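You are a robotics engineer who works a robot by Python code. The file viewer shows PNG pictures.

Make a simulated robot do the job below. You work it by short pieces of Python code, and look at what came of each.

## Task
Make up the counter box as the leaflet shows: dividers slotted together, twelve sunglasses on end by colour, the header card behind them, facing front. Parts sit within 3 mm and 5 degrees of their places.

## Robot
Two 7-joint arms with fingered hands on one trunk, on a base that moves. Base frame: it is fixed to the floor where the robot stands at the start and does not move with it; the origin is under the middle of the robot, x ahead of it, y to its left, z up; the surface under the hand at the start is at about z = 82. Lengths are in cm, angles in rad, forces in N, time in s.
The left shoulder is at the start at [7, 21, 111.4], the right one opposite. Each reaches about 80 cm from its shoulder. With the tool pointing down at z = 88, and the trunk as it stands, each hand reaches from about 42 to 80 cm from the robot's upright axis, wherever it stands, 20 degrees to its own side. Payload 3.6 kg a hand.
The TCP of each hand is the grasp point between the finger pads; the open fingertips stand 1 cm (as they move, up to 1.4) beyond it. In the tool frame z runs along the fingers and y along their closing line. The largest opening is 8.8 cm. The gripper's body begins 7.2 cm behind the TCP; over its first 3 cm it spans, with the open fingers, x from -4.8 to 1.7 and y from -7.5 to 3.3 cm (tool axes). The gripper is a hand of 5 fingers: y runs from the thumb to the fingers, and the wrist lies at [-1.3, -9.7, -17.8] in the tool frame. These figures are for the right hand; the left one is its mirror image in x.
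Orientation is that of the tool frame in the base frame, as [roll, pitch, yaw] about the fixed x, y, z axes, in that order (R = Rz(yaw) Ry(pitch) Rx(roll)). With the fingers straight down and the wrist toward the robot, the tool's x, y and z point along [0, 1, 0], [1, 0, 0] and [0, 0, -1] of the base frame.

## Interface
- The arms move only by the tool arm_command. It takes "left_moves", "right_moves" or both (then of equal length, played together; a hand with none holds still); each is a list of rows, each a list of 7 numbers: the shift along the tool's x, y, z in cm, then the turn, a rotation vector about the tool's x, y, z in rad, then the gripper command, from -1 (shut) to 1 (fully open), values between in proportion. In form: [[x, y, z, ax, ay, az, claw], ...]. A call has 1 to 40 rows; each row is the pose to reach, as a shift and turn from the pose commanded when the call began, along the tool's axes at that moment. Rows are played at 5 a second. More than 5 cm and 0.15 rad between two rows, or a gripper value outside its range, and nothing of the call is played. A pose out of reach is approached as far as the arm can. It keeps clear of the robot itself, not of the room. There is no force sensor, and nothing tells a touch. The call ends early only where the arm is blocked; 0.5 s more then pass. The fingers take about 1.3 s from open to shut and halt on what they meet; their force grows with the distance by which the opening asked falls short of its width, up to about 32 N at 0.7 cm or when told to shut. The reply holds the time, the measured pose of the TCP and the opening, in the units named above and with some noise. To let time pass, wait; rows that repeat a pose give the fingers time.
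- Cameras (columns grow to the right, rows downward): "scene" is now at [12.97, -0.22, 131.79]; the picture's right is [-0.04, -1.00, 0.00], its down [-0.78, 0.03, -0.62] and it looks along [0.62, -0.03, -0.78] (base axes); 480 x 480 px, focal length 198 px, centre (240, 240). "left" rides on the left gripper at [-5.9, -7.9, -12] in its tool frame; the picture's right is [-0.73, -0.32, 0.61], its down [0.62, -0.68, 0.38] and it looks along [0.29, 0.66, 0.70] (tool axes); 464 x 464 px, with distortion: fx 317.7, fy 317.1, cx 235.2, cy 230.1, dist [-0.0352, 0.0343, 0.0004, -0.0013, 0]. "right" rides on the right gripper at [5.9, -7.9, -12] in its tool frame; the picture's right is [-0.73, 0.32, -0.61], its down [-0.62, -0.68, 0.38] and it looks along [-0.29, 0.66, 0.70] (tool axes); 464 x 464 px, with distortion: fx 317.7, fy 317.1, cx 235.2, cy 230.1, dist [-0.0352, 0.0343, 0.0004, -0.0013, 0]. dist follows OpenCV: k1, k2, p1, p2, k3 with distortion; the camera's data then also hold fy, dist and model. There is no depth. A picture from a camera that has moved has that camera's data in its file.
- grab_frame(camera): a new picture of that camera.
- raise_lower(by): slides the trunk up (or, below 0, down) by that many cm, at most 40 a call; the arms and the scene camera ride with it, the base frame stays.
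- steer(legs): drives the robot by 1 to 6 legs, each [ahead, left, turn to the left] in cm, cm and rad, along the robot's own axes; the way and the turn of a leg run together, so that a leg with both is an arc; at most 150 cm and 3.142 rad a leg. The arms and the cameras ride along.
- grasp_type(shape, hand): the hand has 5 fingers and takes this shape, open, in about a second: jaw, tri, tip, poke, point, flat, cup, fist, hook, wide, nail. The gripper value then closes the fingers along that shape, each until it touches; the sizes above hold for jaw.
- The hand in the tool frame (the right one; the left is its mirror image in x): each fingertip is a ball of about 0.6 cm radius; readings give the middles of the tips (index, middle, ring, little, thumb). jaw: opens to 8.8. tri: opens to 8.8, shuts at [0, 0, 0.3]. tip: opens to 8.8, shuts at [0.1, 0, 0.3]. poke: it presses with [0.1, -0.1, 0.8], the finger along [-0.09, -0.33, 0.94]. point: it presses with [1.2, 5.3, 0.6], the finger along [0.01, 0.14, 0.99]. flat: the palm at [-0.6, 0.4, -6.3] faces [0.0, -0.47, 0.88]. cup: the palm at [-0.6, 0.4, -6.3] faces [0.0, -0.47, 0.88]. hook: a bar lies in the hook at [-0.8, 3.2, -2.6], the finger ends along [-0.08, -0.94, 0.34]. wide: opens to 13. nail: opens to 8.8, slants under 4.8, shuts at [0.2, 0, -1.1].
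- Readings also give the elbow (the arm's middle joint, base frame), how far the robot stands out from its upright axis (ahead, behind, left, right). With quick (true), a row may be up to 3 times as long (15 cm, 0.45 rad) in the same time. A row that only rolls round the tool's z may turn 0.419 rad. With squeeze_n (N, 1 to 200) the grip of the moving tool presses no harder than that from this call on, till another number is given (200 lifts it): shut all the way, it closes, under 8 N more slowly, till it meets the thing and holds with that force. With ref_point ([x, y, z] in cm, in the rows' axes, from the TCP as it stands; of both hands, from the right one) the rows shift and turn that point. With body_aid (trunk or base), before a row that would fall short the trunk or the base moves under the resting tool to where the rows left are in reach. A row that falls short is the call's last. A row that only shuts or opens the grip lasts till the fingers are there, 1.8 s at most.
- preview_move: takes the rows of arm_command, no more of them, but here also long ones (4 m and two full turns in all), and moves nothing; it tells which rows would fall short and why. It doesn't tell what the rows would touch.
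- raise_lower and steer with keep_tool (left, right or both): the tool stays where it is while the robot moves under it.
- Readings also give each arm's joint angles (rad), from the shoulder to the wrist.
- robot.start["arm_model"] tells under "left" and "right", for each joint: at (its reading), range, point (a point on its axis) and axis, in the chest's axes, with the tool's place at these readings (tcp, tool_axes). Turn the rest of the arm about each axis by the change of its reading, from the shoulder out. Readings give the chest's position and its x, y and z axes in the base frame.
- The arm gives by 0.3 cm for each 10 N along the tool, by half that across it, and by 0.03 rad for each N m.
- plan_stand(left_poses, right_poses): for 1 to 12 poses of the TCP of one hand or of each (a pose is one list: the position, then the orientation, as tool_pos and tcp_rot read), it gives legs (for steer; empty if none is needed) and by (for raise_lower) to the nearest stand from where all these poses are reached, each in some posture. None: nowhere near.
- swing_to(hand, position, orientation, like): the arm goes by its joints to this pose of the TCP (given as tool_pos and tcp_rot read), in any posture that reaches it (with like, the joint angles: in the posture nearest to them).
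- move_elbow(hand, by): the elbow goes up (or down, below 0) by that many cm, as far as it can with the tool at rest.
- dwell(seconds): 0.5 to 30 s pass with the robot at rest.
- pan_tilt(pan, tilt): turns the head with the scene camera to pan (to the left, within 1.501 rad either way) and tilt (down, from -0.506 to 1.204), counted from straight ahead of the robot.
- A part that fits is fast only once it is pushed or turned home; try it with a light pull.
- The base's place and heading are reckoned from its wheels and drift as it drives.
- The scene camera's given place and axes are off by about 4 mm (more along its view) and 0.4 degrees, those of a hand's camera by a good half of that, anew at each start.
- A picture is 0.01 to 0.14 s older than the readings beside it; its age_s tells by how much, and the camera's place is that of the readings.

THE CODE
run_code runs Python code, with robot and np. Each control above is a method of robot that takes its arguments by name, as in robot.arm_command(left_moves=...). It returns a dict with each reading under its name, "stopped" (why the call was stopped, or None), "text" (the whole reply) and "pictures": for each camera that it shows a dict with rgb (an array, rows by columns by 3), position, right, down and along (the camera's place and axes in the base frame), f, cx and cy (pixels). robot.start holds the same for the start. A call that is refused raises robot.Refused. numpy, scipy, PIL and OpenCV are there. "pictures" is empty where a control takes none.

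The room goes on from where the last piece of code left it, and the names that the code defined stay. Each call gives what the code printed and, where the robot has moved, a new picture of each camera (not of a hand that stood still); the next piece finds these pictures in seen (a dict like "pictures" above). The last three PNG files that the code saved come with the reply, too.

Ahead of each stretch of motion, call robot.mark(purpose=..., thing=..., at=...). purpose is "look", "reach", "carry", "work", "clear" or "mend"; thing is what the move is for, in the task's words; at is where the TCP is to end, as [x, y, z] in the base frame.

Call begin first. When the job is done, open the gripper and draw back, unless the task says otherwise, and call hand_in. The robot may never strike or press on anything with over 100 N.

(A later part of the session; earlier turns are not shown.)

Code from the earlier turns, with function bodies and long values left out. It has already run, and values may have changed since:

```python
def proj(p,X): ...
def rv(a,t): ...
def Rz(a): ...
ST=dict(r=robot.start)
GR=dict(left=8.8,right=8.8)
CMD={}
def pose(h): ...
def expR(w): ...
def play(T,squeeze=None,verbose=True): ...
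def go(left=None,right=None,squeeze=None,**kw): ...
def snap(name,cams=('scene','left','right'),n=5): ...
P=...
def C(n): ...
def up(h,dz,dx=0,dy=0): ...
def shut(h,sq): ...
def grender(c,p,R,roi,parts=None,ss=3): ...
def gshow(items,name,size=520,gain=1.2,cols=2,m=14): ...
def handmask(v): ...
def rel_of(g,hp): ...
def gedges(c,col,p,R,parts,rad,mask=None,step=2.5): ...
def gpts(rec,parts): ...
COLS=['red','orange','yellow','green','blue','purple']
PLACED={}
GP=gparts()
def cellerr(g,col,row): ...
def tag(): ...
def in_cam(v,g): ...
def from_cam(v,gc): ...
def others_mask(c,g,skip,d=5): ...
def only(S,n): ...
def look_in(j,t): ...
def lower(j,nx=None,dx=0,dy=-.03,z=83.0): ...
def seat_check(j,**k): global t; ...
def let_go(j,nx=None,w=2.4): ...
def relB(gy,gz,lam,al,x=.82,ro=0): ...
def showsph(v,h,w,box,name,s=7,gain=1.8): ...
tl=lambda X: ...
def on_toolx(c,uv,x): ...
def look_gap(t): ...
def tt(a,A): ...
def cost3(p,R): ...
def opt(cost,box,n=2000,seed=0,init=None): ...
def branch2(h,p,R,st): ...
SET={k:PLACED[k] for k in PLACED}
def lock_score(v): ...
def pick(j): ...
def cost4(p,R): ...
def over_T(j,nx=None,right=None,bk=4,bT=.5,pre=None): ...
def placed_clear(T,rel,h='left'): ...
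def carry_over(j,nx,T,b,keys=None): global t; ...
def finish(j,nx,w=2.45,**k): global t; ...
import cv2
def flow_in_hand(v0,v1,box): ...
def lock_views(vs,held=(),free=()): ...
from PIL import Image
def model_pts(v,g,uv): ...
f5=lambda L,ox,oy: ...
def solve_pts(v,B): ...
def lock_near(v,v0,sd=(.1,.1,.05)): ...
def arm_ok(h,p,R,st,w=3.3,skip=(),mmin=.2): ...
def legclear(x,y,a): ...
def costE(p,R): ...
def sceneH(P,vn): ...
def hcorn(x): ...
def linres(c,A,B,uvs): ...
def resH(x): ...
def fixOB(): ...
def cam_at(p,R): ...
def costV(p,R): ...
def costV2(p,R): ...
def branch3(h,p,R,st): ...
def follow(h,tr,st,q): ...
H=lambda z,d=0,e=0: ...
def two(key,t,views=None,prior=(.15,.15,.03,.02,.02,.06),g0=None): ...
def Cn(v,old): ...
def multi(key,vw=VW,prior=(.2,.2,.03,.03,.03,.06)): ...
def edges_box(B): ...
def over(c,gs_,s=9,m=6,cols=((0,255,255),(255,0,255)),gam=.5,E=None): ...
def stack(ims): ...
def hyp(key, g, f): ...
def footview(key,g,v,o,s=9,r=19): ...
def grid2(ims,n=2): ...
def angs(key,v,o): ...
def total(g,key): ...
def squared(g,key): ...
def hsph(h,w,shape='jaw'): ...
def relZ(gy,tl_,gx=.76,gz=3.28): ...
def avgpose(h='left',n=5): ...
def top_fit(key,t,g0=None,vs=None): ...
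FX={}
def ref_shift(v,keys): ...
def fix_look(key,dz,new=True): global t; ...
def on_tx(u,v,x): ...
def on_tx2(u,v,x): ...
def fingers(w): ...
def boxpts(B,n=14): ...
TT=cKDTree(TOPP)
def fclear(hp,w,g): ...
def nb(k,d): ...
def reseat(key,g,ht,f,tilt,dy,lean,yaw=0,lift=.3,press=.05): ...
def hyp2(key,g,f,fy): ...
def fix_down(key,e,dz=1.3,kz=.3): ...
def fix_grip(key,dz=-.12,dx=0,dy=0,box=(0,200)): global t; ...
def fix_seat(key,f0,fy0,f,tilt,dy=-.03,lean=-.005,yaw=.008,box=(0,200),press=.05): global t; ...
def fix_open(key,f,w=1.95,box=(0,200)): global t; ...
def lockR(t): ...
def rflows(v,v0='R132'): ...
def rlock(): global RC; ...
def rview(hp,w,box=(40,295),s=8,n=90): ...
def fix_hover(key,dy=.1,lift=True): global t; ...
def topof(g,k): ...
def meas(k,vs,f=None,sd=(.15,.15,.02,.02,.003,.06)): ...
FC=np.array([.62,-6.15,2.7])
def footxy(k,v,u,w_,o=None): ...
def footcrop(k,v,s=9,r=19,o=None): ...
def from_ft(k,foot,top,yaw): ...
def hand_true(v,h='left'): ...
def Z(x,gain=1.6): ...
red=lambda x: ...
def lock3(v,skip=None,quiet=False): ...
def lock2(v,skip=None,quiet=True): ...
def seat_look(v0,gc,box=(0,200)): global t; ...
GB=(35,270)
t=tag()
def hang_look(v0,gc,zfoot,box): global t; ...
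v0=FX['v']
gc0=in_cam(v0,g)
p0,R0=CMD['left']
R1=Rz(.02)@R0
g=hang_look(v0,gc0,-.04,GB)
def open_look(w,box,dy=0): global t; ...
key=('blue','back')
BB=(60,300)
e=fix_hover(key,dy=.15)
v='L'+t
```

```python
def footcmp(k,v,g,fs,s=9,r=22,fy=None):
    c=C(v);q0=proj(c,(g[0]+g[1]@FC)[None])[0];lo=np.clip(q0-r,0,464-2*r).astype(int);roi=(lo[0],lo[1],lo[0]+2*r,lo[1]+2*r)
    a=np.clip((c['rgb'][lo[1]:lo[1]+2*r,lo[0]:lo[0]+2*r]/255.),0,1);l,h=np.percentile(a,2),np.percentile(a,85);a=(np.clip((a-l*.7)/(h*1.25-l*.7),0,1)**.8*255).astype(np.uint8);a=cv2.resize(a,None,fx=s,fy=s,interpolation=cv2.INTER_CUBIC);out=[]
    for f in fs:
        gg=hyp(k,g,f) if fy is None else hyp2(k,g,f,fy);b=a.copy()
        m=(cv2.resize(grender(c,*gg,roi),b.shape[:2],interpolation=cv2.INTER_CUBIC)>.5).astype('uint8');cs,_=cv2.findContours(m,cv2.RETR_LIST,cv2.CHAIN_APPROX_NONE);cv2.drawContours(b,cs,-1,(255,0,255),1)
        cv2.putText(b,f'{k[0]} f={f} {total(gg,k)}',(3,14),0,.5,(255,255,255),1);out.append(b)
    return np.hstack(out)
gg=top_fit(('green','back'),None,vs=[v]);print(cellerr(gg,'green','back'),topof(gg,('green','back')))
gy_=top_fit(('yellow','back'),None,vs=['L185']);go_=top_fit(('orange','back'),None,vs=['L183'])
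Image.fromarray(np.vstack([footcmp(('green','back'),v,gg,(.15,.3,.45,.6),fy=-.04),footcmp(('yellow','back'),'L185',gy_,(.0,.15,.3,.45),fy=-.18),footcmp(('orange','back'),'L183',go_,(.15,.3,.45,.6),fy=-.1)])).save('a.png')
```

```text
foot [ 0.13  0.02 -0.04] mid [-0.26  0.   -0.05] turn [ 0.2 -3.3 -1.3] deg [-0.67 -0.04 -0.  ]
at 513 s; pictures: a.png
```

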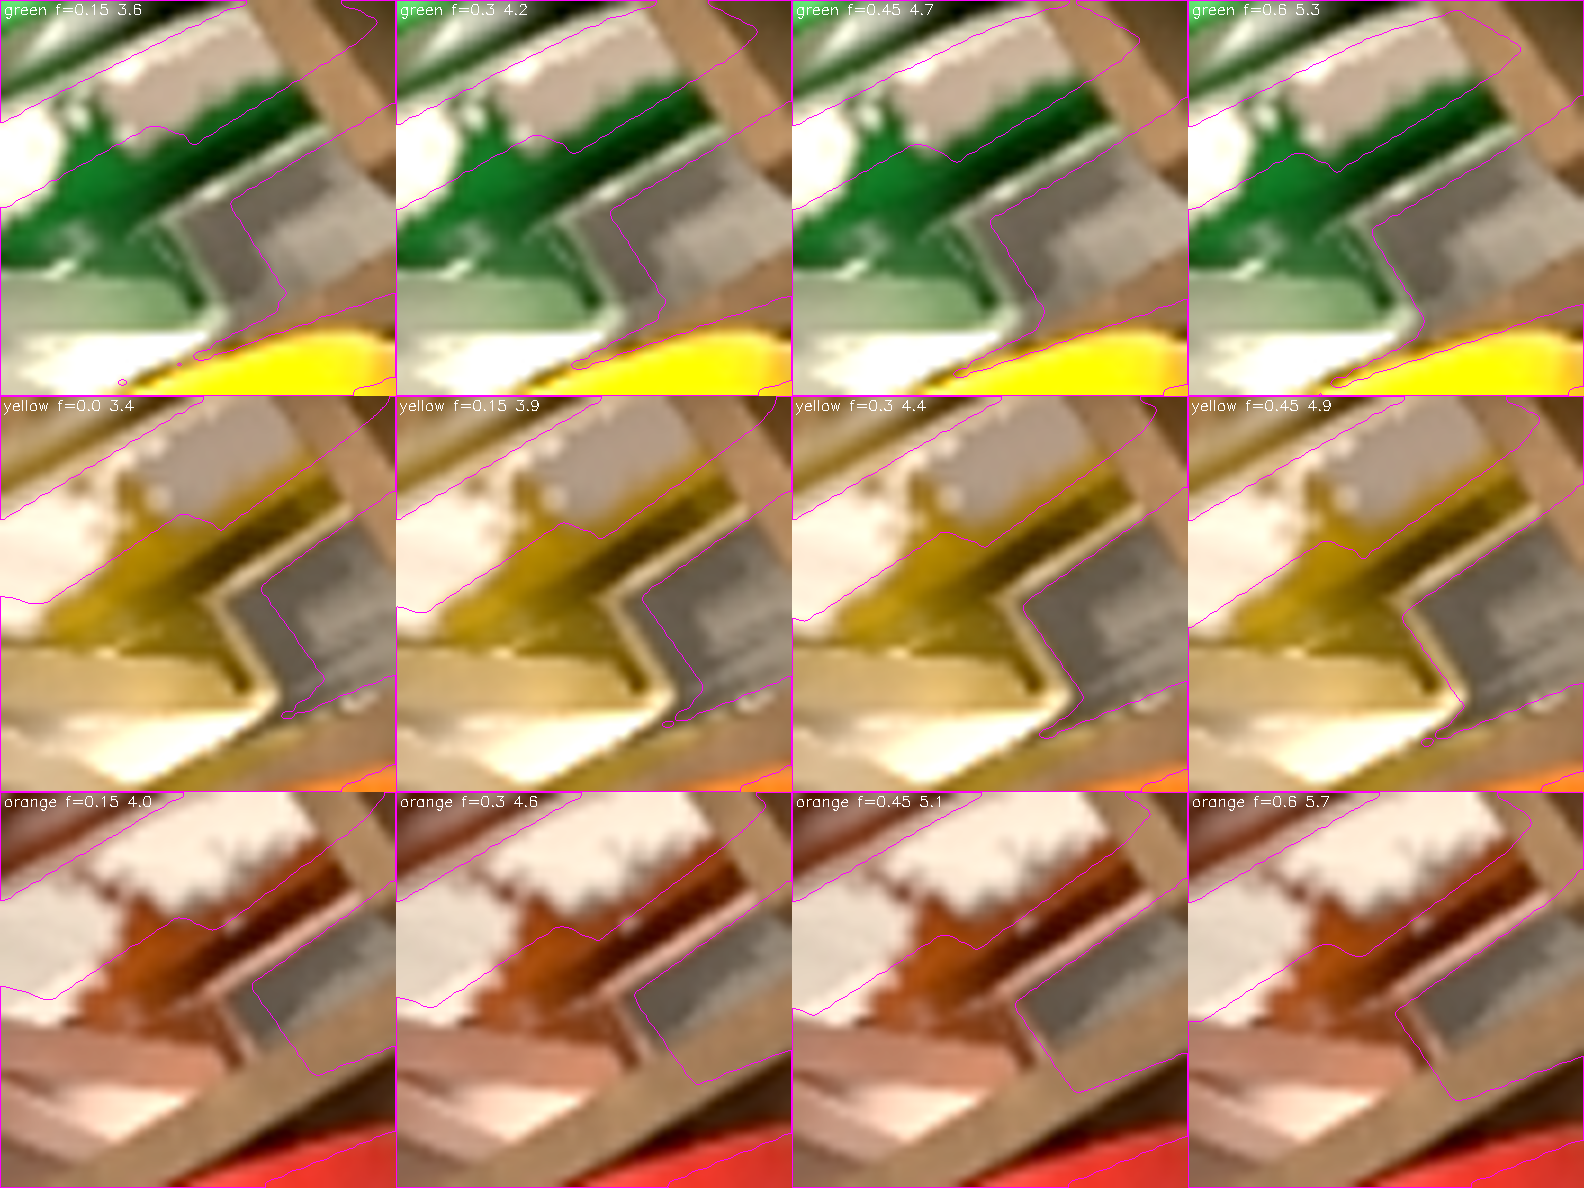

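```python
print({k:round(P[k],2) for k in P if k[0] not in 'SLR' and not k.startswith(('g','t')) and len(k)<7})
X=TT.data;print(X.min(0),X.max(0))
for y in np.arange(-7,7.1,1): 
    s=X[abs(X[:,1]-y)<.15]
    if len(s): print(y,s[:,2].min().round(2),s[:,2].max().round(2),s[:,0].min().round(2),s[:,0].max().round(2))
```

```text
{'lL': np.float64(21.17), 'lH': np.float64(9.37), 'lS': np.float64(4.67), 'sL': np.float64(10.36), 'sH': np.float64(9.37), 'sS': np.float64(4.71), 'hL': np.float64(20.8), 'hH': np.float64(20.16), 'ht': 0.3, 'dt': 0.3, 'sw': np.float64(0.38), 'pitch': np.float64(3.6), 'bA': np.float64(11.8), 'bB': np.float64(21.88), 'bt': 0.3, 'bz': np.float64(92.61), 'bzf': 82.3, 'bzp': 91.75, 'bxp': 4.97, 'bx': np.float64(37.14), 'by': np.float64(22.05), 'bw': np.float64(0.01), 'z0': np.float64(82.56), 'scene0': np.float64(0.08), 'scene1': np.float64(0.49), 'scene2': np.float64(0.48), 'scene3': np.float64(-0.0), 'scene4': np.float64(0.0), 'scene5': np.float64(-0.01), 'left0': np.float64(-0.14), 'left1': np.float64(0.24), 'left2': np.float64(0.07), 'left3': np.float64(0.0), 'left4': np.float64(0.0), 'left5': np.float64(0.0), 'right0': np.float64(0.24), 'right1': np.float64(0.02), 'right2': np.float64(0.06), 'right3': np.float64(-0.01), 'right4': np.float64(-0.0), 'right5': np.float64(0.0), 'st0_0': np.float64(-0.13), 'st0_1': np.float64(0.13), 'st0_2': np.float64(-0.0), 'l_x': np.float64(58.12), 'l_y': np.float64(19.99), 'l_w': np.float64(-0.02), 'l_l': np.float64(0.0), 's3_x': np.float64(54.8), 's3_y': np.float64(25.56), 's3_w': -0.03, 's3_l': 0, 's2_x': np.float64(51.39), 's2_y': np.float64(25.62), 's2_w': -0.03, 's2_l': 0, 's1_x': np.float64(47.86), 's1_y': np.float64(25.77), 's1_w': -0.03, 's1_l': 0, 's2r_x': np.float64(51.08), 's2r_y': np.float64(14.08), 's2r_w':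 -0.03, 's2r_l': 0, 's1r_x': np.float64(47.51), 's1r_y': np.float64(14.12), 's1r_w': -0.03, 's1r_l': 0, 'h_x': np.float64(61.51), 'h_y': np.float64(22.23), 'h_w': np.float64(-0.0), 'h_l': np.float64(-0.01), 'd6_x': np.float64(36.22), 'd6_y': np.float64(19.85), 'd6_z': np.float64(94.33), 'd6_a': np.float64(-0.03), 'd6_b': np.float64(0.09), 'd6_c': np.float64(0.14), 'd7_x': np.float64(37.1), 'd7_y': np.float64(20.26), 'd7_z': np.float64(93.26), 'd7_a': np.float64(0.0), 'd7_b': np.float64(-0.01), 'd7_c': np.float64(-0.03), 'd8_x': np.float64(37.2), 'd8_y': np.float64(20.26), 'd8_z': np.float64(89.62), 'd8_a': np.float64(0.0), 'd8_b': np.float64(-0.01), 'd8_c': np.float64(-0.02), 'd9_x': np.float64(37.22), 'd9_y': np.float64(20.24), 'd9_z': np.float64(82.66), 'd9_a': np.float64(0.0), 'd9_b': np.float64(-0.01), 'd9_c': np.float64(-0.02), 'd11_x': np.float64(37.47), 'd11_y': np.float64(12.03), 'd11_z': np.float64(94.29), 'd11_a': np.float64(-0.03), 'd11_b': np.float64(-0.09), 'd11_c': np.float64(-1.66), 'd12_x': np.float64(36.88), 'd12_y': np.float64(13.12), 'd12_z': np.float64(93.0), 'd12_a': np.float64(-0.0), 'd12_b': np.float64(0.0), 'd12_c': np.float64(-1.61), 'd13_x': np.float64(36.89), 'd13_y': np.float64(13.0), 'd13_z': np.float64(89.49), 'd13_a': np.float64(-0.0), 'd13_b': np.float64(0.02), 'd13_c': np.float64(-1.6), 'd14_x': np.float64(36.93), 'd14_y': np.float64(13.39), 'd14_z': np.float64(82.62), 'd14_a': np.float64(0.04), 'd14_b': np.float64(0.03), 'd14_c': np.float64(-1.59), 'd15_x': np.float64(36.96), 'd15_y': np.float64(16.31), 'd15_z': np.float64(93.88), 'd15_a': np.float64(-0.03), 'd15_b': np.float64(-0.0), 'd15_c': np.float64(-1.54), 'd16_x': np.float64(37.09), 'd16_y': np.float64(16.75), 'd16_z': np.float64(92.95), 'd16_a': np.float64(-0.0), 'd16_b': np.float64(-0.0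), 'd16_c': np.float64(-1.59), 'd17_x': np.float64(36.88), 'd17_y': np.float64(16.99), 'd17_z': np.float64(83.96), 'd17_a': np.float64(-0.0), 'd17_b': np.float64(0.04), 'd17_c': np.float64(-1.62), 'd18_x': np.float64(37.41), 'd18_y': np.float64(20.86), 'd18_z': np.float64(93.98), 'd18_a': np.float64(0.06), 'd18_b': np.float64(0.05), 'd18_c': np.float64(-1.56), 'd19_x': np.float64(37.17), 'd19_y': np.float64(20.42), 'd19_z': np.float64(92.92), 'd19_a': np.float64(0.01), 'd19_b': np.float64(0.01), 'd19_c': np.float64(-1.6), 'd20_x': np.float64(37.19), 'd20_y': np.float64(20.27), 'd20_z': np.float64(83.82), 'd20_a': np.float64(0.0), 'd20_b': np.float64(-0.0), 'd20_c': np.float64(-1.59), 'd21_x': np.float64(37.37), 'd21_y': np.float64(24.08), 'd21_z': np.float64(94.01), 'd21_a': np.float64(0.03), 'd21_b': np.float64(0.02), 'd21_c': np.float64(-1.54), 'd22_x': np.float64(37.13), 'd22_y': np.float64(24.0), 'd22_z': np.float64(92.85), 'd22_a': np.float64(0.0), 'd22_b': np.float64(0.01), 'd22_c': np.float64(-1.59), 'd23_x': np.float64(37.16), 'd23_y': np.float64(24.18), 'd23_z': np.float64(83.94), 'd23_a': np.float64(0.0), 'd23_b': np.float64(0.0), 'd23_c': np.float64(-1.59), 'd24_x': np.float64(37.64), 'd24_y': np.float64(27.35), 'd24_z': np.float64(94.04), 'd24_a': np.float64(0.01), 'd24_b': np.float64(-0.01), 'd24_c': np.float64(-1.64), 'd25_x': np.float64(37.22), 'd25_y': np.float64(27.66), 'd25_z': np.float64(92.8), 'd25_a': np.float64(0.01), 'd25_b': np.float64(0.01), 'd25_c': np.float64(-1.6), 'd26_x': np.float64(37.28), 'd26_y': np.float64(27.48), 'd26_z': np.float64(83.93), 'd26_a': np.float64(-0.0), 'd26_b': np.float64(-0.0), 'd26_c': np.float64(-1.59), 'xg': np.float64(-0.36), 'zs': np.float64(82.42), 'bx0': np.float64(37.55), 'by0': np.float64(20.21)}
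[0.         4.00240131 0.05606025] [2.11777167 6.94163568 4.34118835]
4.0 0.07 4.17 0.19 2.12
5.0 0.08 4.34 0.12 1.93
6.0 0.3 4.18 0.07 1.79
7.0 2.7 4.1 0.0 1.31
at 513 s; pictures: none, as the robot has not moved
```

```python
k=('green','back');gq=SET[k]
m=gedges(C('L200'),'green',*gq,GP,2,others_mask(C('L200'),gq,k));print([type(x) for x in m],[np.shape(x) for x in m]);print(m[0][:5]);print(gpts(m[0],GP)[:5]);print({k:v.shape for k,v in GP.items()})
```

```text
[<class 'list'>, <class 'numpy.ndarray'>, <class 'numpy.ndarray'>, <class 'float'>] [(101, 5), (101, 2), (101, 2), ()]
[('rims', 7, np.int32(9), np.int32(8), np.float64(0.25)), ('rims', 8, np.int32(9), np.int32(8), np.float64(0.375)), ('rims', 11, np.int32(1), np.int32(9), np.float64(0.25)), ('rims', 11, np.int32(0), np.int32(1), np.float64(0.4375)), ('rims', 11, np.int32(0), np.int32(1), np.float64(0.5625))]
[[0.         0.98458333 1.84738004]
 [0.         1.16287441 1.06757915]
 [0.09       4.79351821 0.05925228]
 [0.12       3.39719268 0.        ]
 [0.12       3.70463588 0.        ]]
{'rims': (32, 12, 3), 'lens': (2, 16, 3), 'ends': (3, 8, 3), 'back': (7, 8, 3)}
at 513 s; pictures: none, as the robot has not moved
```

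```python
from scipy.ndimage import map_coordinates
CV={'green':[-.6,1,-.4],'red':[1,-.6,-.4],'blue':[-.6,-.4,1],'purple':[.4,-1,.6],'yellow':[.5,.5,-1],'orange':[.8,0,-.8]}
def inhand(v0,v1,g,k,sd=(.05,.05,.05,.08,.08,.08),show=None):
    """motion of the pair relative to the camera between two views; g = pose in v0. returns the pose in v1 (world)"""
    a,b=C(v0),C(v1);a['hm']=handmask(a);m=gedges(a,k[0],*g,GP,2.5,others_mask(a,g,k));X=gpts(m[0],GP);uv,nr=m[1],m[2]
    cv_=np.array(CV[k[0]]);ch=lambda c:cv2.GaussianBlur((c['rgb'].astype(np.float32)@cv_).astype(np.float32),(0,0),.5);A,B=ch(a),ch(b)
    s=np.arange(-2.5,2.6,.5);ds=np.arange(-5,5.01,.125);out=[]
    for i in range(len(X)):
        tn=np.array([-nr[i,1],nr[i,0]]);q=uv[i]+s[:,None,None]*nr[i]+np.array([-1,0,1])[None,:,None]*tn
        pa=map_coordinates(A,[q[...,1],q[...,0]],order=1).mean(1);Q=q[None]+ds[:,None,None,None]*nr[i];pb=map_coordinates(B,[Q[...,1],Q[...,0]],order=1).mean(2)
        pa0=pa-pa.mean();pb0=pb-pb.mean(1,keepdims=True);e=((pb0-pa0)**2).sum(1)+.15*len(s)*(pb.mean(1)-pa.mean())**2;j=e.argmin()
        if 0<j<len(ds)-1 and e[j]<.15*(pa0**2).sum() and np.ptp(pa)>8: out.append((i,ds[j]))
    I=np.array([o[0] for o in out]);d=np.array([o[1] for o in out]);pin=g[0]+g[1]@[.8,6.55,3.3];Xw=X[I]@g[1].T+g[0]
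    f=lambda x:((proj(a,(Xw-pin)@expR(x[3:]).T+pin+x[:3])-proj(a,Xw))*nr[I]).sum(1)
    J=np.array([f(np.eye(6)[j]*1e-4)/1e-4 for j in range(6)]).T;x=np.zeros(6);sd=np.array(sd)
    for it in range(15):
        w=1/(1+((J@x-d)/(2 if it<3 else .35))**2)/.3**2;H=J.T@(J*w[:,None])+np.diag(1/sd**2);x=np.linalg.solve(H,J.T@(w*d))
    print(v0,v1,'n',len(I),'of',len(X),'lowest',X[I,1].min().round(1),'shift',x[:3].round(2),'turn',np.degrees(x[3:]).round(2),'sd',np.degrees(np.sqrt(np.diag(np.linalg.inv(H)))[3:]).round(2),'med',np.median(abs(J@x-d)).round(2))
    Q=expR(x[3:]);g2=(pin+x[:3]+Q@(g[0]-pin),Q@g[1]);return from_cam(v1,in_cam(v0,g2))
k=('green','back')
g=hyp2(k,top_fit(k,None,g0=hyp2(k,SET[k],.55,-.05),vs=['L186']),.56,-.05);print(cellerr(g,*k),topof(g,k))
seq=['L186','L188','L191','L194','L197']
for a_,b_ in zip(seq,seq[1:]):
    g=inhand(a_,b_,g,k,sd=(.15,.15,.08,.08,.08,.08) if b_ in('L188','L197') else (.05,.05,.05,.08,.08,.08));print('  ',cellerr(g,*k),topof(g,k))
```

```text
foot [ 0.56 -0.05 -0.05] mid [-0.08 -0.05 -0.08] turn [-0.  -5.3  0.6] deg [-0.72 -0.04 -0.  ]
L186 L188 n 83 of 104 lowest -1.0 shift [-0.01 -0.12  0.05] turn [ 0.32  0.13 -0.01] sd [0.09 0.18 0.22] med 0.14
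   foot [ 0.58 -0.04 -0.06] mid [-0.05 -0.08 -0.09] turn [ 0.3 -5.1  0.6] deg [-0.67 -0.1  -0.02]
L188 L191 n 76 of 94 lowest 0.8 shift [-0.    0.04  0.02] turn [-0.24 -1.48 -1.01] sd [0.13 0.18 0.19] med 0.12
   foot [ 0.5  -0.07  0.21] mid [ 0.04 -0.05  0.19] turn [-0.2 -3.8  0.3] deg [-0.41 -0.02  0.25]
L191 L194 n 84 of 100 lowest -1.0 shift [-0.   -0.    0.02] turn [-0.31 -0.02 -0.02] sd [0.09 0.14 0.18] med 0.12
   foot [ 0.49 -0.05 -0.1 ] mid [ 0.05  0.   -0.11] turn [-0.4 -3.6  1.5] deg [-0.38  0.08 -0.05]
L194 L197 n 43 of 89 lowest 0.8 shift [-0.16 -0.21  0.02] turn [ 0.47  0.88 -0.56] sd [0.18 0.3  0.28] med 0.21
   foot [ 0.21 -0.11 -0.26] mid [-0.13 -0.11 -0.26] turn [ 0.  -2.8  0.9] deg [-0.46 -0.1  -0.22]
at 513 s; pictures: none, as the robot has not moved
```

```python
k=('green','back');SET[k]=PLACED[k]=hyp2(k,top_fit(k,None,vs=['L200','R201']),.54,-.05);print(cellerr(SET[k],*k),topof(SET[k],k))
ht=FX['ht'];print(e)
for dy in(-.1,0,.1):
    hp=(ht[0]+e*[1,1,1]+[0,dy,-1.3],ht[1]);print(dy,[fclear(hp,2.,g_) for g_ in(nb(key,-1),FX['g'],nb(key,1))])
e=fix_down(key,e+[0,-.03,0],1.3,kz=.6)
Image.fromarray(rview(pose('left'),2.,BB)).save('b.png')
```

```text
foot [ 0.54 -0.05 -0.04] mid [-0.06 -0.03 -0.06] turn [-0.2 -5.  -1. ] deg [-0.67 -0.02  0.01]
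[ 0.06200752 -0.1368624  -0.02519741]
-0.1 [(3.94, 0.25), (0.25, 0.13), (0.04, 3.72)]
0 [(3.84, 0.17), (0.15, 0.23), (0.11, 3.82)]
0.1 [(3.74, 0.09), (0.05, 0.33), (0.16, 3.92)]
left at [39.85 16.19 96.16] err [ 0.08 -0.01 -0.03] [ 0.001 -0.002  0.002] w 2.08 q [1.31, 0.24, -1.78, 1.82, 1.56, -0.73, -0.62]
L202 [ 0.02  0.05 -0.03] [ 0.    -0.001  0.   ] refs ['gf', 'gb', 'bf', 'pf'] [[0.03, 0.01], [0.01, -0.01], [-0.09, -0.2], [-0.03, 0.04]] 3
('blue', 'back') foot [ 0.56 -0.13 -0.04] mid [-0.06 -0.14 -0.07] turn [ 0.  -5.2  1. ] deg
to go [ 0.04 -0.01 -0.06] true-cmd [ 0.12 -0.05  0.09] turn [-0.     0.002 -0.003]
[0.83 6.91 3.3 ] [(3.88, 0.18), (0.19, 0.29), (0.13, 3.87)] [[-0.77, 1.71, 0.33], [0.66, 1.63, 0.27], [2.12, -0.56, -4.55], [3.14, -0.67, -5.19], [-0.04, -1.69, 0.21]]
R203 [-0.08  0.09  0.08] [-0.002 -0.002 -0.002] [68, 67, 67, 67, 68, 67, 67]
at 514 s; pictures: scene, left, a.png, b.png
```

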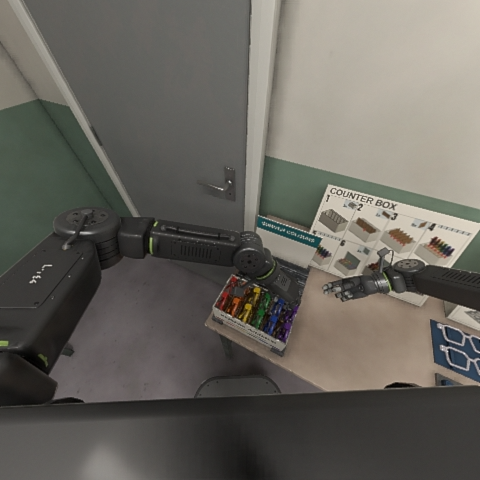

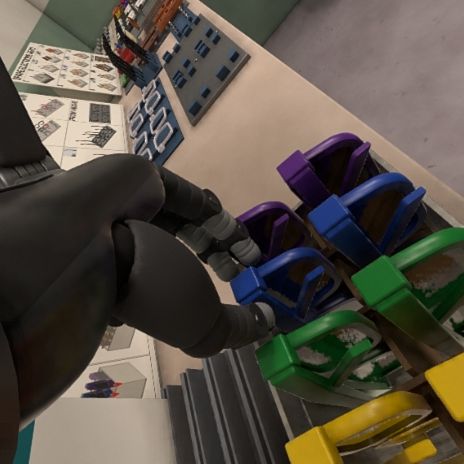

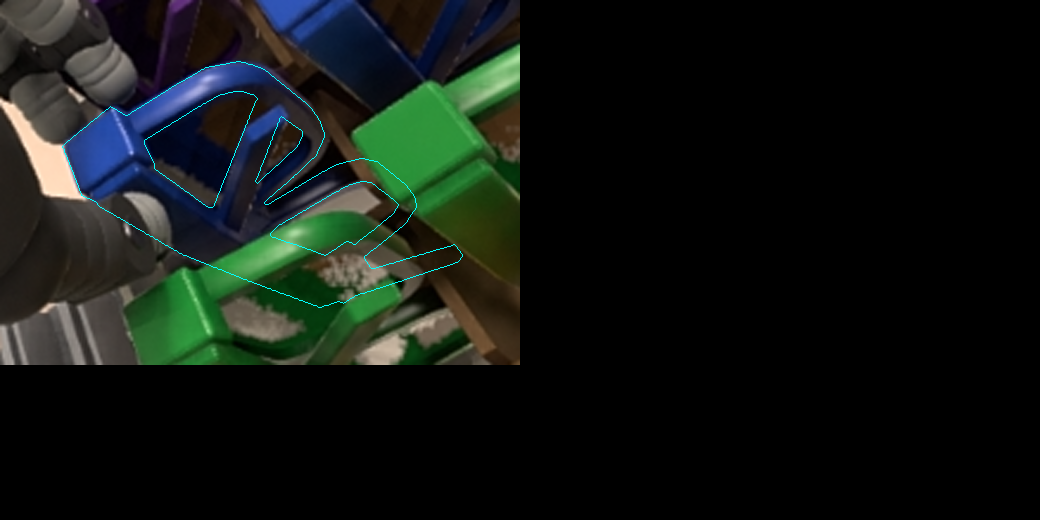

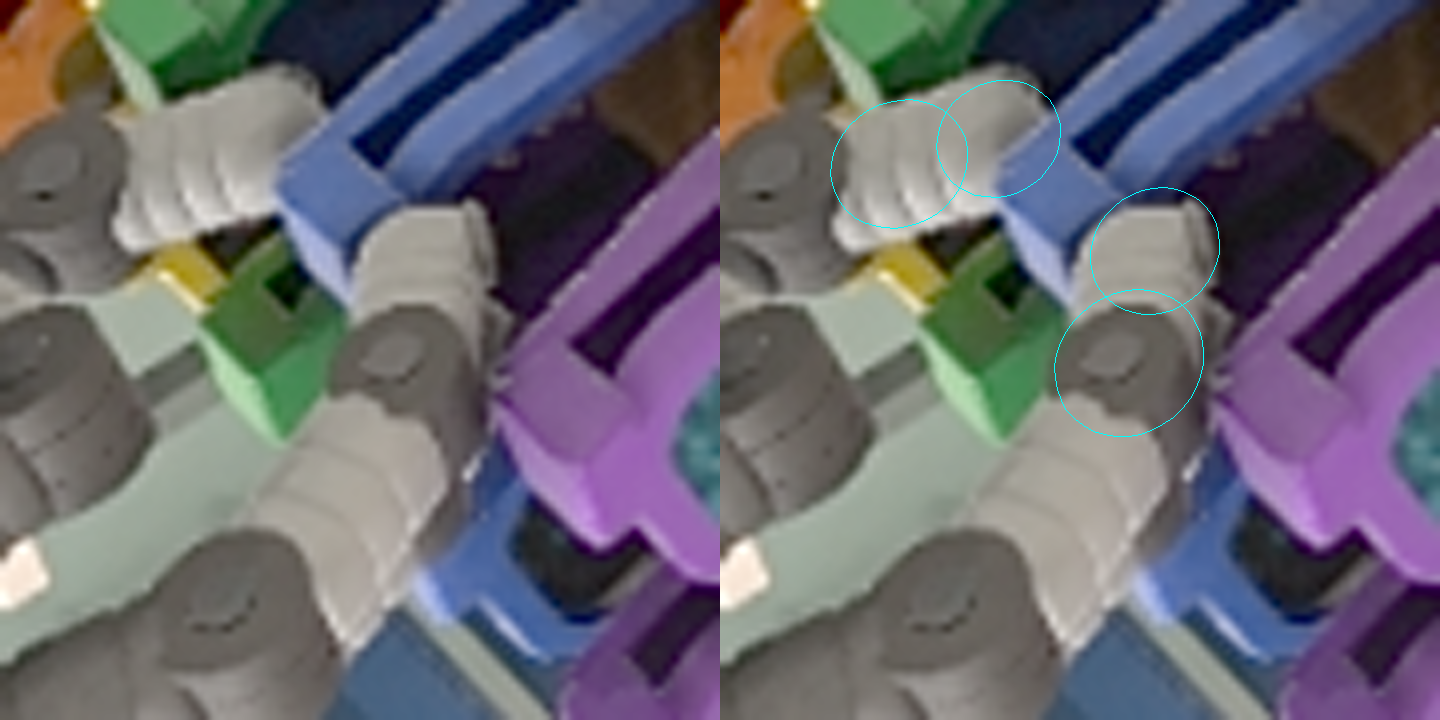

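```python
k=('blue','front');SET[k]=PLACED[k]=meas(k,['L200'])
vo='L'+t;go_=hyp2(key,FX['g'],.56,-.13);print(cellerr(go_,*key),topof(go_,key))
go(left=[dict(p=up('left',-.05,.03,0),R=CMD['left'][1],v=2,w=0)],win=.1,squeeze=5) if False else None
shut('left',5);print(ST['r']['left_fingertips'])
def step_look(v0,g,box,sd=(.05,.05,.05,.08,.08,.08)):
    global t
    t=tag();snap(t,('left',));v='L'+t;lock2(v,key);g1=inhand(v0,v,g,key,sd);print('diff',cellerr(g1,*key),topof(g1,key),total(g1,key))
    Image.fromarray(rview(pose('left'),1.4,box)).save('b.png')
    g2=top_fit(key,t,g1,vs=[v,RC]);ht=hand_true(v);print('fit ',cellerr(g2,*key),topof(g2,key),'hand',ht[0].round(2),rel_of(g1,ht)[0].round(2),ST['r']['left_fingertips'][:2])
    gshow([(v,*g1),(RC,*g1)],'a.png',m=15,gain=1.5);FX.update(g=g1,ht=ht,v=v);return v,g1
v,g=step_look(vo,go_,BB,(.15,.15,.08,.08,.08,.08))
if abs(topof(g,key)[1]+.13)<.2:
    p0,R0=CMD['left'];R1=Rz(.005)@rv([0,1,0],.082)@R0;dy=float(-.02-topof(g,key)[1])
    go(left=[dict(p=p0+[.08,dy*.3,.42],R=R0,v=2),dict(p=p0+[.22,dy,.42],R=R1,v=1.5,om=.14)],win=.2)
    v,g=step_look(v,g,BB)
```

```text
('blue', 'front') ['L200'] foot [ 0.05 -0.26 -0.03] mid [-0.24 -0.1  -0.04] turn [-1.3 -2.4 -1. ] deg top [-0.54  0.05]
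foot [ 0.56 -0.13 -0.04] mid [-0.06 -0.14 -0.07] turn [ 0.  -5.2  1. ] deg [-0.68 -0.13  0.01]
left at [39.86 16.17 96.14] err [ 0.09 -0.03 -0.05] [ 0.001 -0.002  0.002] w 1.28 q [1.31, 0.24, -1.78, 1.82, 1.55, -0.73, -0.62]
[[-0.84, 1.04, 0.4], [0.69, 1.06, 0.28], [2.17, -0.6, -4.83], [3.01, -0.71, -5.43], [0.01, -1.47, 0.23]]
L204 [ 0.04  0.09 -0.03] [-0.    -0.001  0.   ] refs ['gf', 'gb', 'bf', 'pf'] [[0.03, 0.02], [0.03, -0.06], [-0.01, -0.01], [-0.03, 0.03]] 4
L202 L204 n 88 of 96 lowest -1.1 shift [-0.02  0.04  0.07] turn [-0.1  -0.33 -0.59] sd [0.07 0.18 0.23] med 0.09
diff foot [ 0.64 -0.08  0.01] mid [-0.02 -0.08 -0.02] turn [-0.1 -5.5  0.4] deg [-0.69 -0.06  0.05] 5.5
R205 [-0.07  0.05  0.07] [-0.002 -0.003 -0.001] [43, 43, 50, 42, 43, 57, 63]
fit  foot [ 0.63 -0.1   0.01] mid [-0.03 -0.09 -0.02] turn [-0.  -5.5 -0.3] deg [-0.71 -0.09  0.05] hand [39.91 16.17 96.25] [0.79 6.84 3.32] [[-0.84, 1.04, 0.4], [0.69, 1.06, 0.28]]
left at [40.09 16.01 96.62] err [ 0.1  -0.23  0.01] [-0.    -0.001 -0.003] w 1.26 q [1.31, 0.22, -1.75, 1.75, 1.67, -0.8, -0.68]
L206 [ 0.02 -0.11  0.13] [-0. -0.  0.] refs ['yb', 'gf', 'gb', 'bf', 'pf'] [[0.01, 0.02], [-0.05, -0.01], [-0.02, -0.1], [0.02, -0.0], [-0.0, 0.05]] 15
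L204 L206 n 55 of 73 lowest -1.1 shift [-0.03  0.01  0.01] turn [ 0.52 -1.98 -1.17] sd [0.11 0.2  0.34] med 0.18
diff foot [ 0.19 -0.08  0.36] mid [-0.16 -0.11  0.35] turn [ 0.3 -2.9 -0.9] deg [-0.51 -0.16  0.39] 3.0
R207 [-0.08  0.1   0.08] [-0.002 -0.001 -0.002] [82, 81, 78, 52, 53, 81, 78]
fit  foot [ 0.17 -0.06  0.36] mid [-0.17 -0.1   0.35] turn [ 0.3 -2.9 -0.1] deg [-0.52 -0.14  0.39] hand [40.12 16.08 96.58] [0.78 6.83 3.35] [[-0.84, 1.04, 0.4], [0.69, 1.06, 0.28]]
at 517 s; pictures: scene, left, b.png, a.png
```

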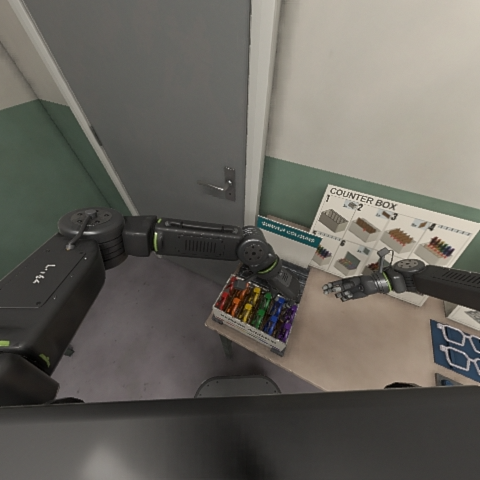

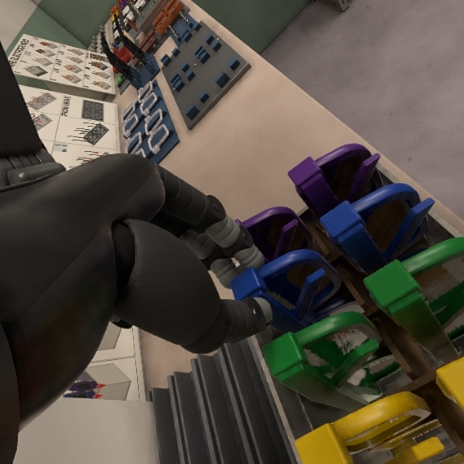

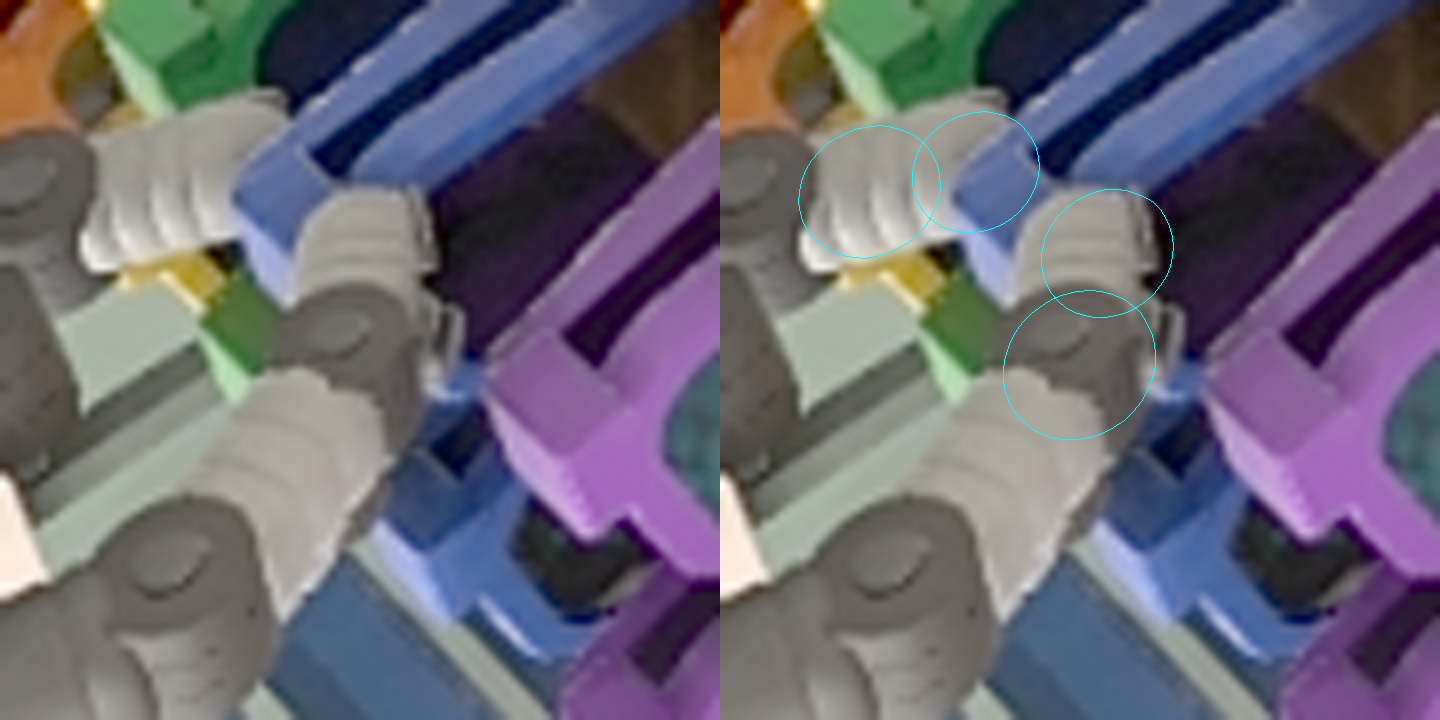

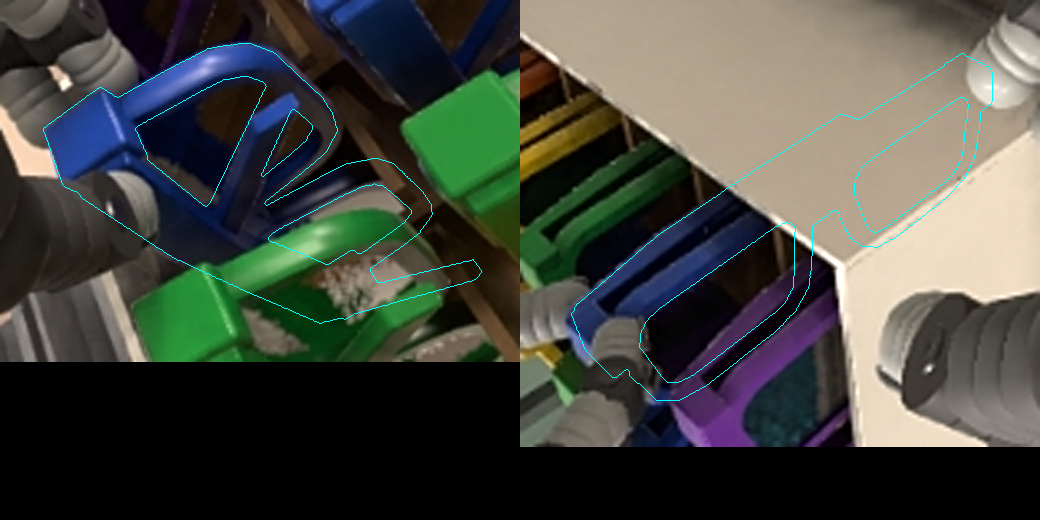

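```python
p0,R0=CMD['left'];R1=Rz(.008)@rv([1,0,0],-.004)@R0
go(left=[dict(p=p0+[0,.11,-.1],R=R1,v=1),dict(p=p0+[0,.11,-.46],R=R1,v=1)],win=.2)
v,g=step_look(v,g,BB)
for w_ in(1.2,1.5,1.7): print(w_,[fclear(FX['ht'],w_,g_) for g_ in(nb(key,-1),FX['g'],nb(key,1))])
```

```text
left at [40.01 16.2  96.08] err [ 0.02 -0.15 -0.07] [ 0.003 -0.003 -0.002] w 1.26 q [1.3, 0.22, -1.76, 1.75, 1.66, -0.79, -0.67]
L208 [0.07 0.12 0.01] [ 0.001 -0.001 -0.   ] refs ['gf', 'gb', 'bf', 'pf'] [[-0.08, -0.02], [0.04, -0.08], [0.01, -0.0], [0.01, 0.03]] 8
L206 L208 n 78 of 91 lowest -1.1 shift [-0.01 -0.    0.03] turn [ 0.11 -0.51 -0.21] sd [0.08 0.23 0.31] med 0.19
diff foot [0.28 0.13 0.03] mid [-0.12  0.09  0.02] turn [ 0.3 -3.3 -0.5] deg [-0.52  0.04  0.07] 3.3
R209 [-0.08  0.07  0.08] [-0.002 -0.002 -0.002] [45, 47, 47, 52, 47, 76, 76]
fit  foot [0.26 0.13 0.04] mid [-0.13  0.09  0.02] turn [ 0.4 -3.3 -0.9] deg [-0.54  0.03  0.07] hand [40.12 16.28 96.23] [0.79 6.79 3.36] [[-0.84, 1.04, 0.4], [0.69, 1.06, 0.28]]
1.2 [(3.31, 0.35), (-0.22, -0.21), (0.44, 3.56)]
1.5 [(3.46, 0.24), (-0.07, -0.06), (0.35, 3.7)]
1.7 [(3.56, 0.17), (0.03, 0.03), (0.3, 3.8)]
at 518 s; pictures: scene, left, b.png, a.png
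```

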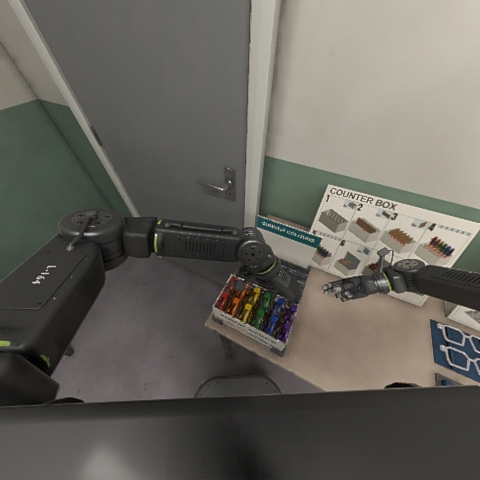

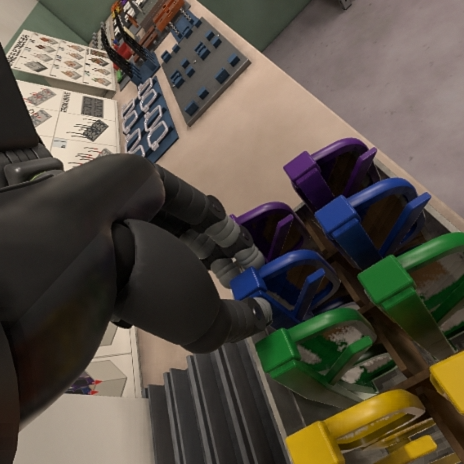

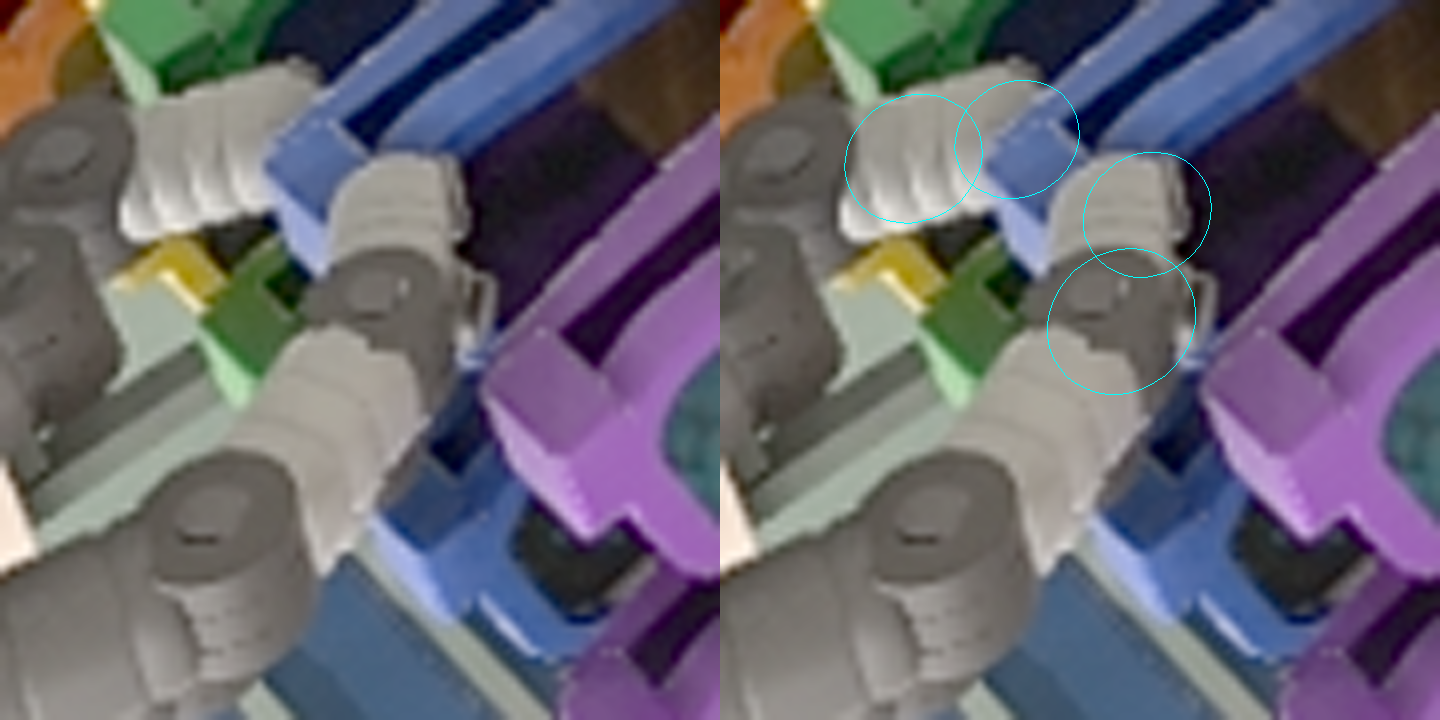

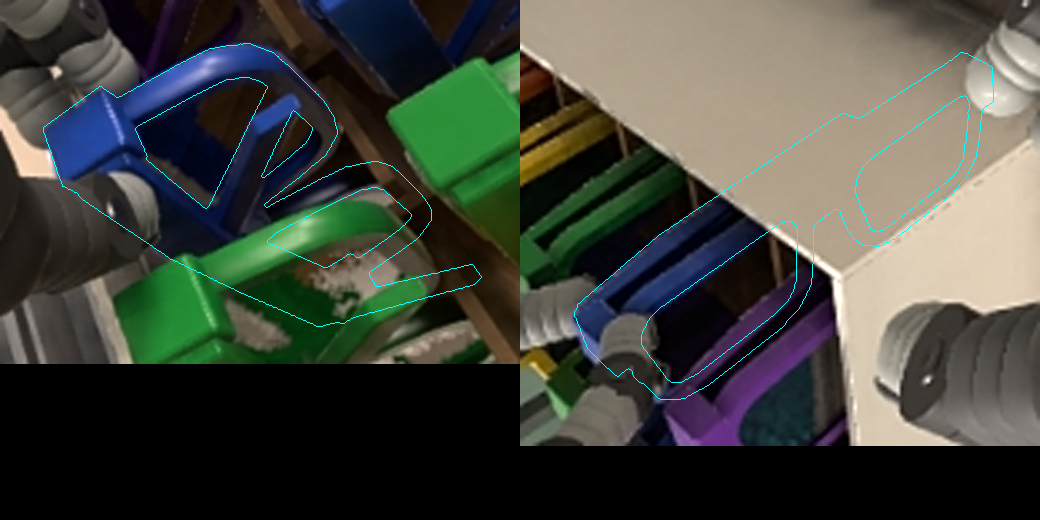

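```python
def open2(w,box,dz=0,dy=0):
    global t
    p1=up('left',dz,0,dy);R=CMD['left'][1];rows=[(p1,R,GR['left'])]*(2 if dz else 0)+[(p1,R,w)]
    play({'left':rows},squeeze=5)
    t=tag();snap(t,('left',));v='L'+t;lock2(v,key);g1=inhand(FX['v'],v,FX['g'],key,(.2,.2,.05,.08,.08,.08));print('diff',cellerr(g1,*key),topof(g1,key),total(g1,key))
    Image.fromarray(rview(pose('left'),w,box)).save('b.png')
    g1=(g1[0]+[0,0,-.04-(g1[0]+g1[1]@[1.2,-6.94,2.2])[2]+P['zs']],g1[1]);g=top_fit(key,t,g1,vs=[v,RC]);print('fit ',cellerr(g,*key),topof(g,key),total(g,key));SET[key]=PLACED[key]=g
    gshow([(v,*g),(RC,*g)],'a.png',m=15,gain=1.5)
    for d in(-1,1):
        i=COLS.index(key[0])+d
        if 0<=i<6: meas((COLS[i],key[1]),[v,RC],sd=(.15,.15,.03,.008,.003,.06))
open2(1.75,BB,-.08,-.02)
```

```text
left at [39.99 16.15 96.12] err [-0.   -0.18  0.05] [ 0.003 -0.001 -0.003] w 1.61 q [1.3, 0.22, -1.76, 1.75, 1.66, -0.79, -0.68]
L210 [-0.03  0.08 -0.04] [ 0. -0. -0.] refs ['yb', 'gf', 'gb', 'bf', 'pf'] [[0.01, 0.05], [-0.02, -0.08], [0.01, -0.1], [-0.0, -0.0], [-0.0, 0.05]] 19
L208 L210 n 67 of 79 lowest -1.2 shift [ 0.03 -0.17  0.  ] turn [ 0.45  0.23 -1.27] sd [0.08 0.24 0.33] med 0.11
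diff foot [ 0.24  0.08 -0.08] mid [-0.12 -0.01 -0.09] turn [ 0.9 -3.  -1.8] deg [-0.51 -0.15 -0.05] 3.6
R211 [-0.09  0.06  0.08] [-0.002 -0.002 -0.002] [43, 42, 43, 43, 43, 70, 66]
fit  foot [ 0.22  0.08 -0.04] mid [-0.14 -0.   -0.05] turn [ 0.7 -3.  -1.4] deg [-0.52 -0.11 -0.01] 3.4
('green', 'back') ['L210', 'R211'] foot [ 0.55 -0.19 -0.03] mid [-0.05 -0.15 -0.06] turn [-0.3 -5.  -1.4] deg top [-0.67 -0.13]
('purple', 'back') ['L210', 'R211'] foot [ 0.51 -0.19 -0.03] mid [-0.09 -0.2  -0.06] turn [ 0.2 -5.  -1.9] deg top [-0.72 -0.25]
at 520 s; pictures: scene, left, b.png, a.png
```

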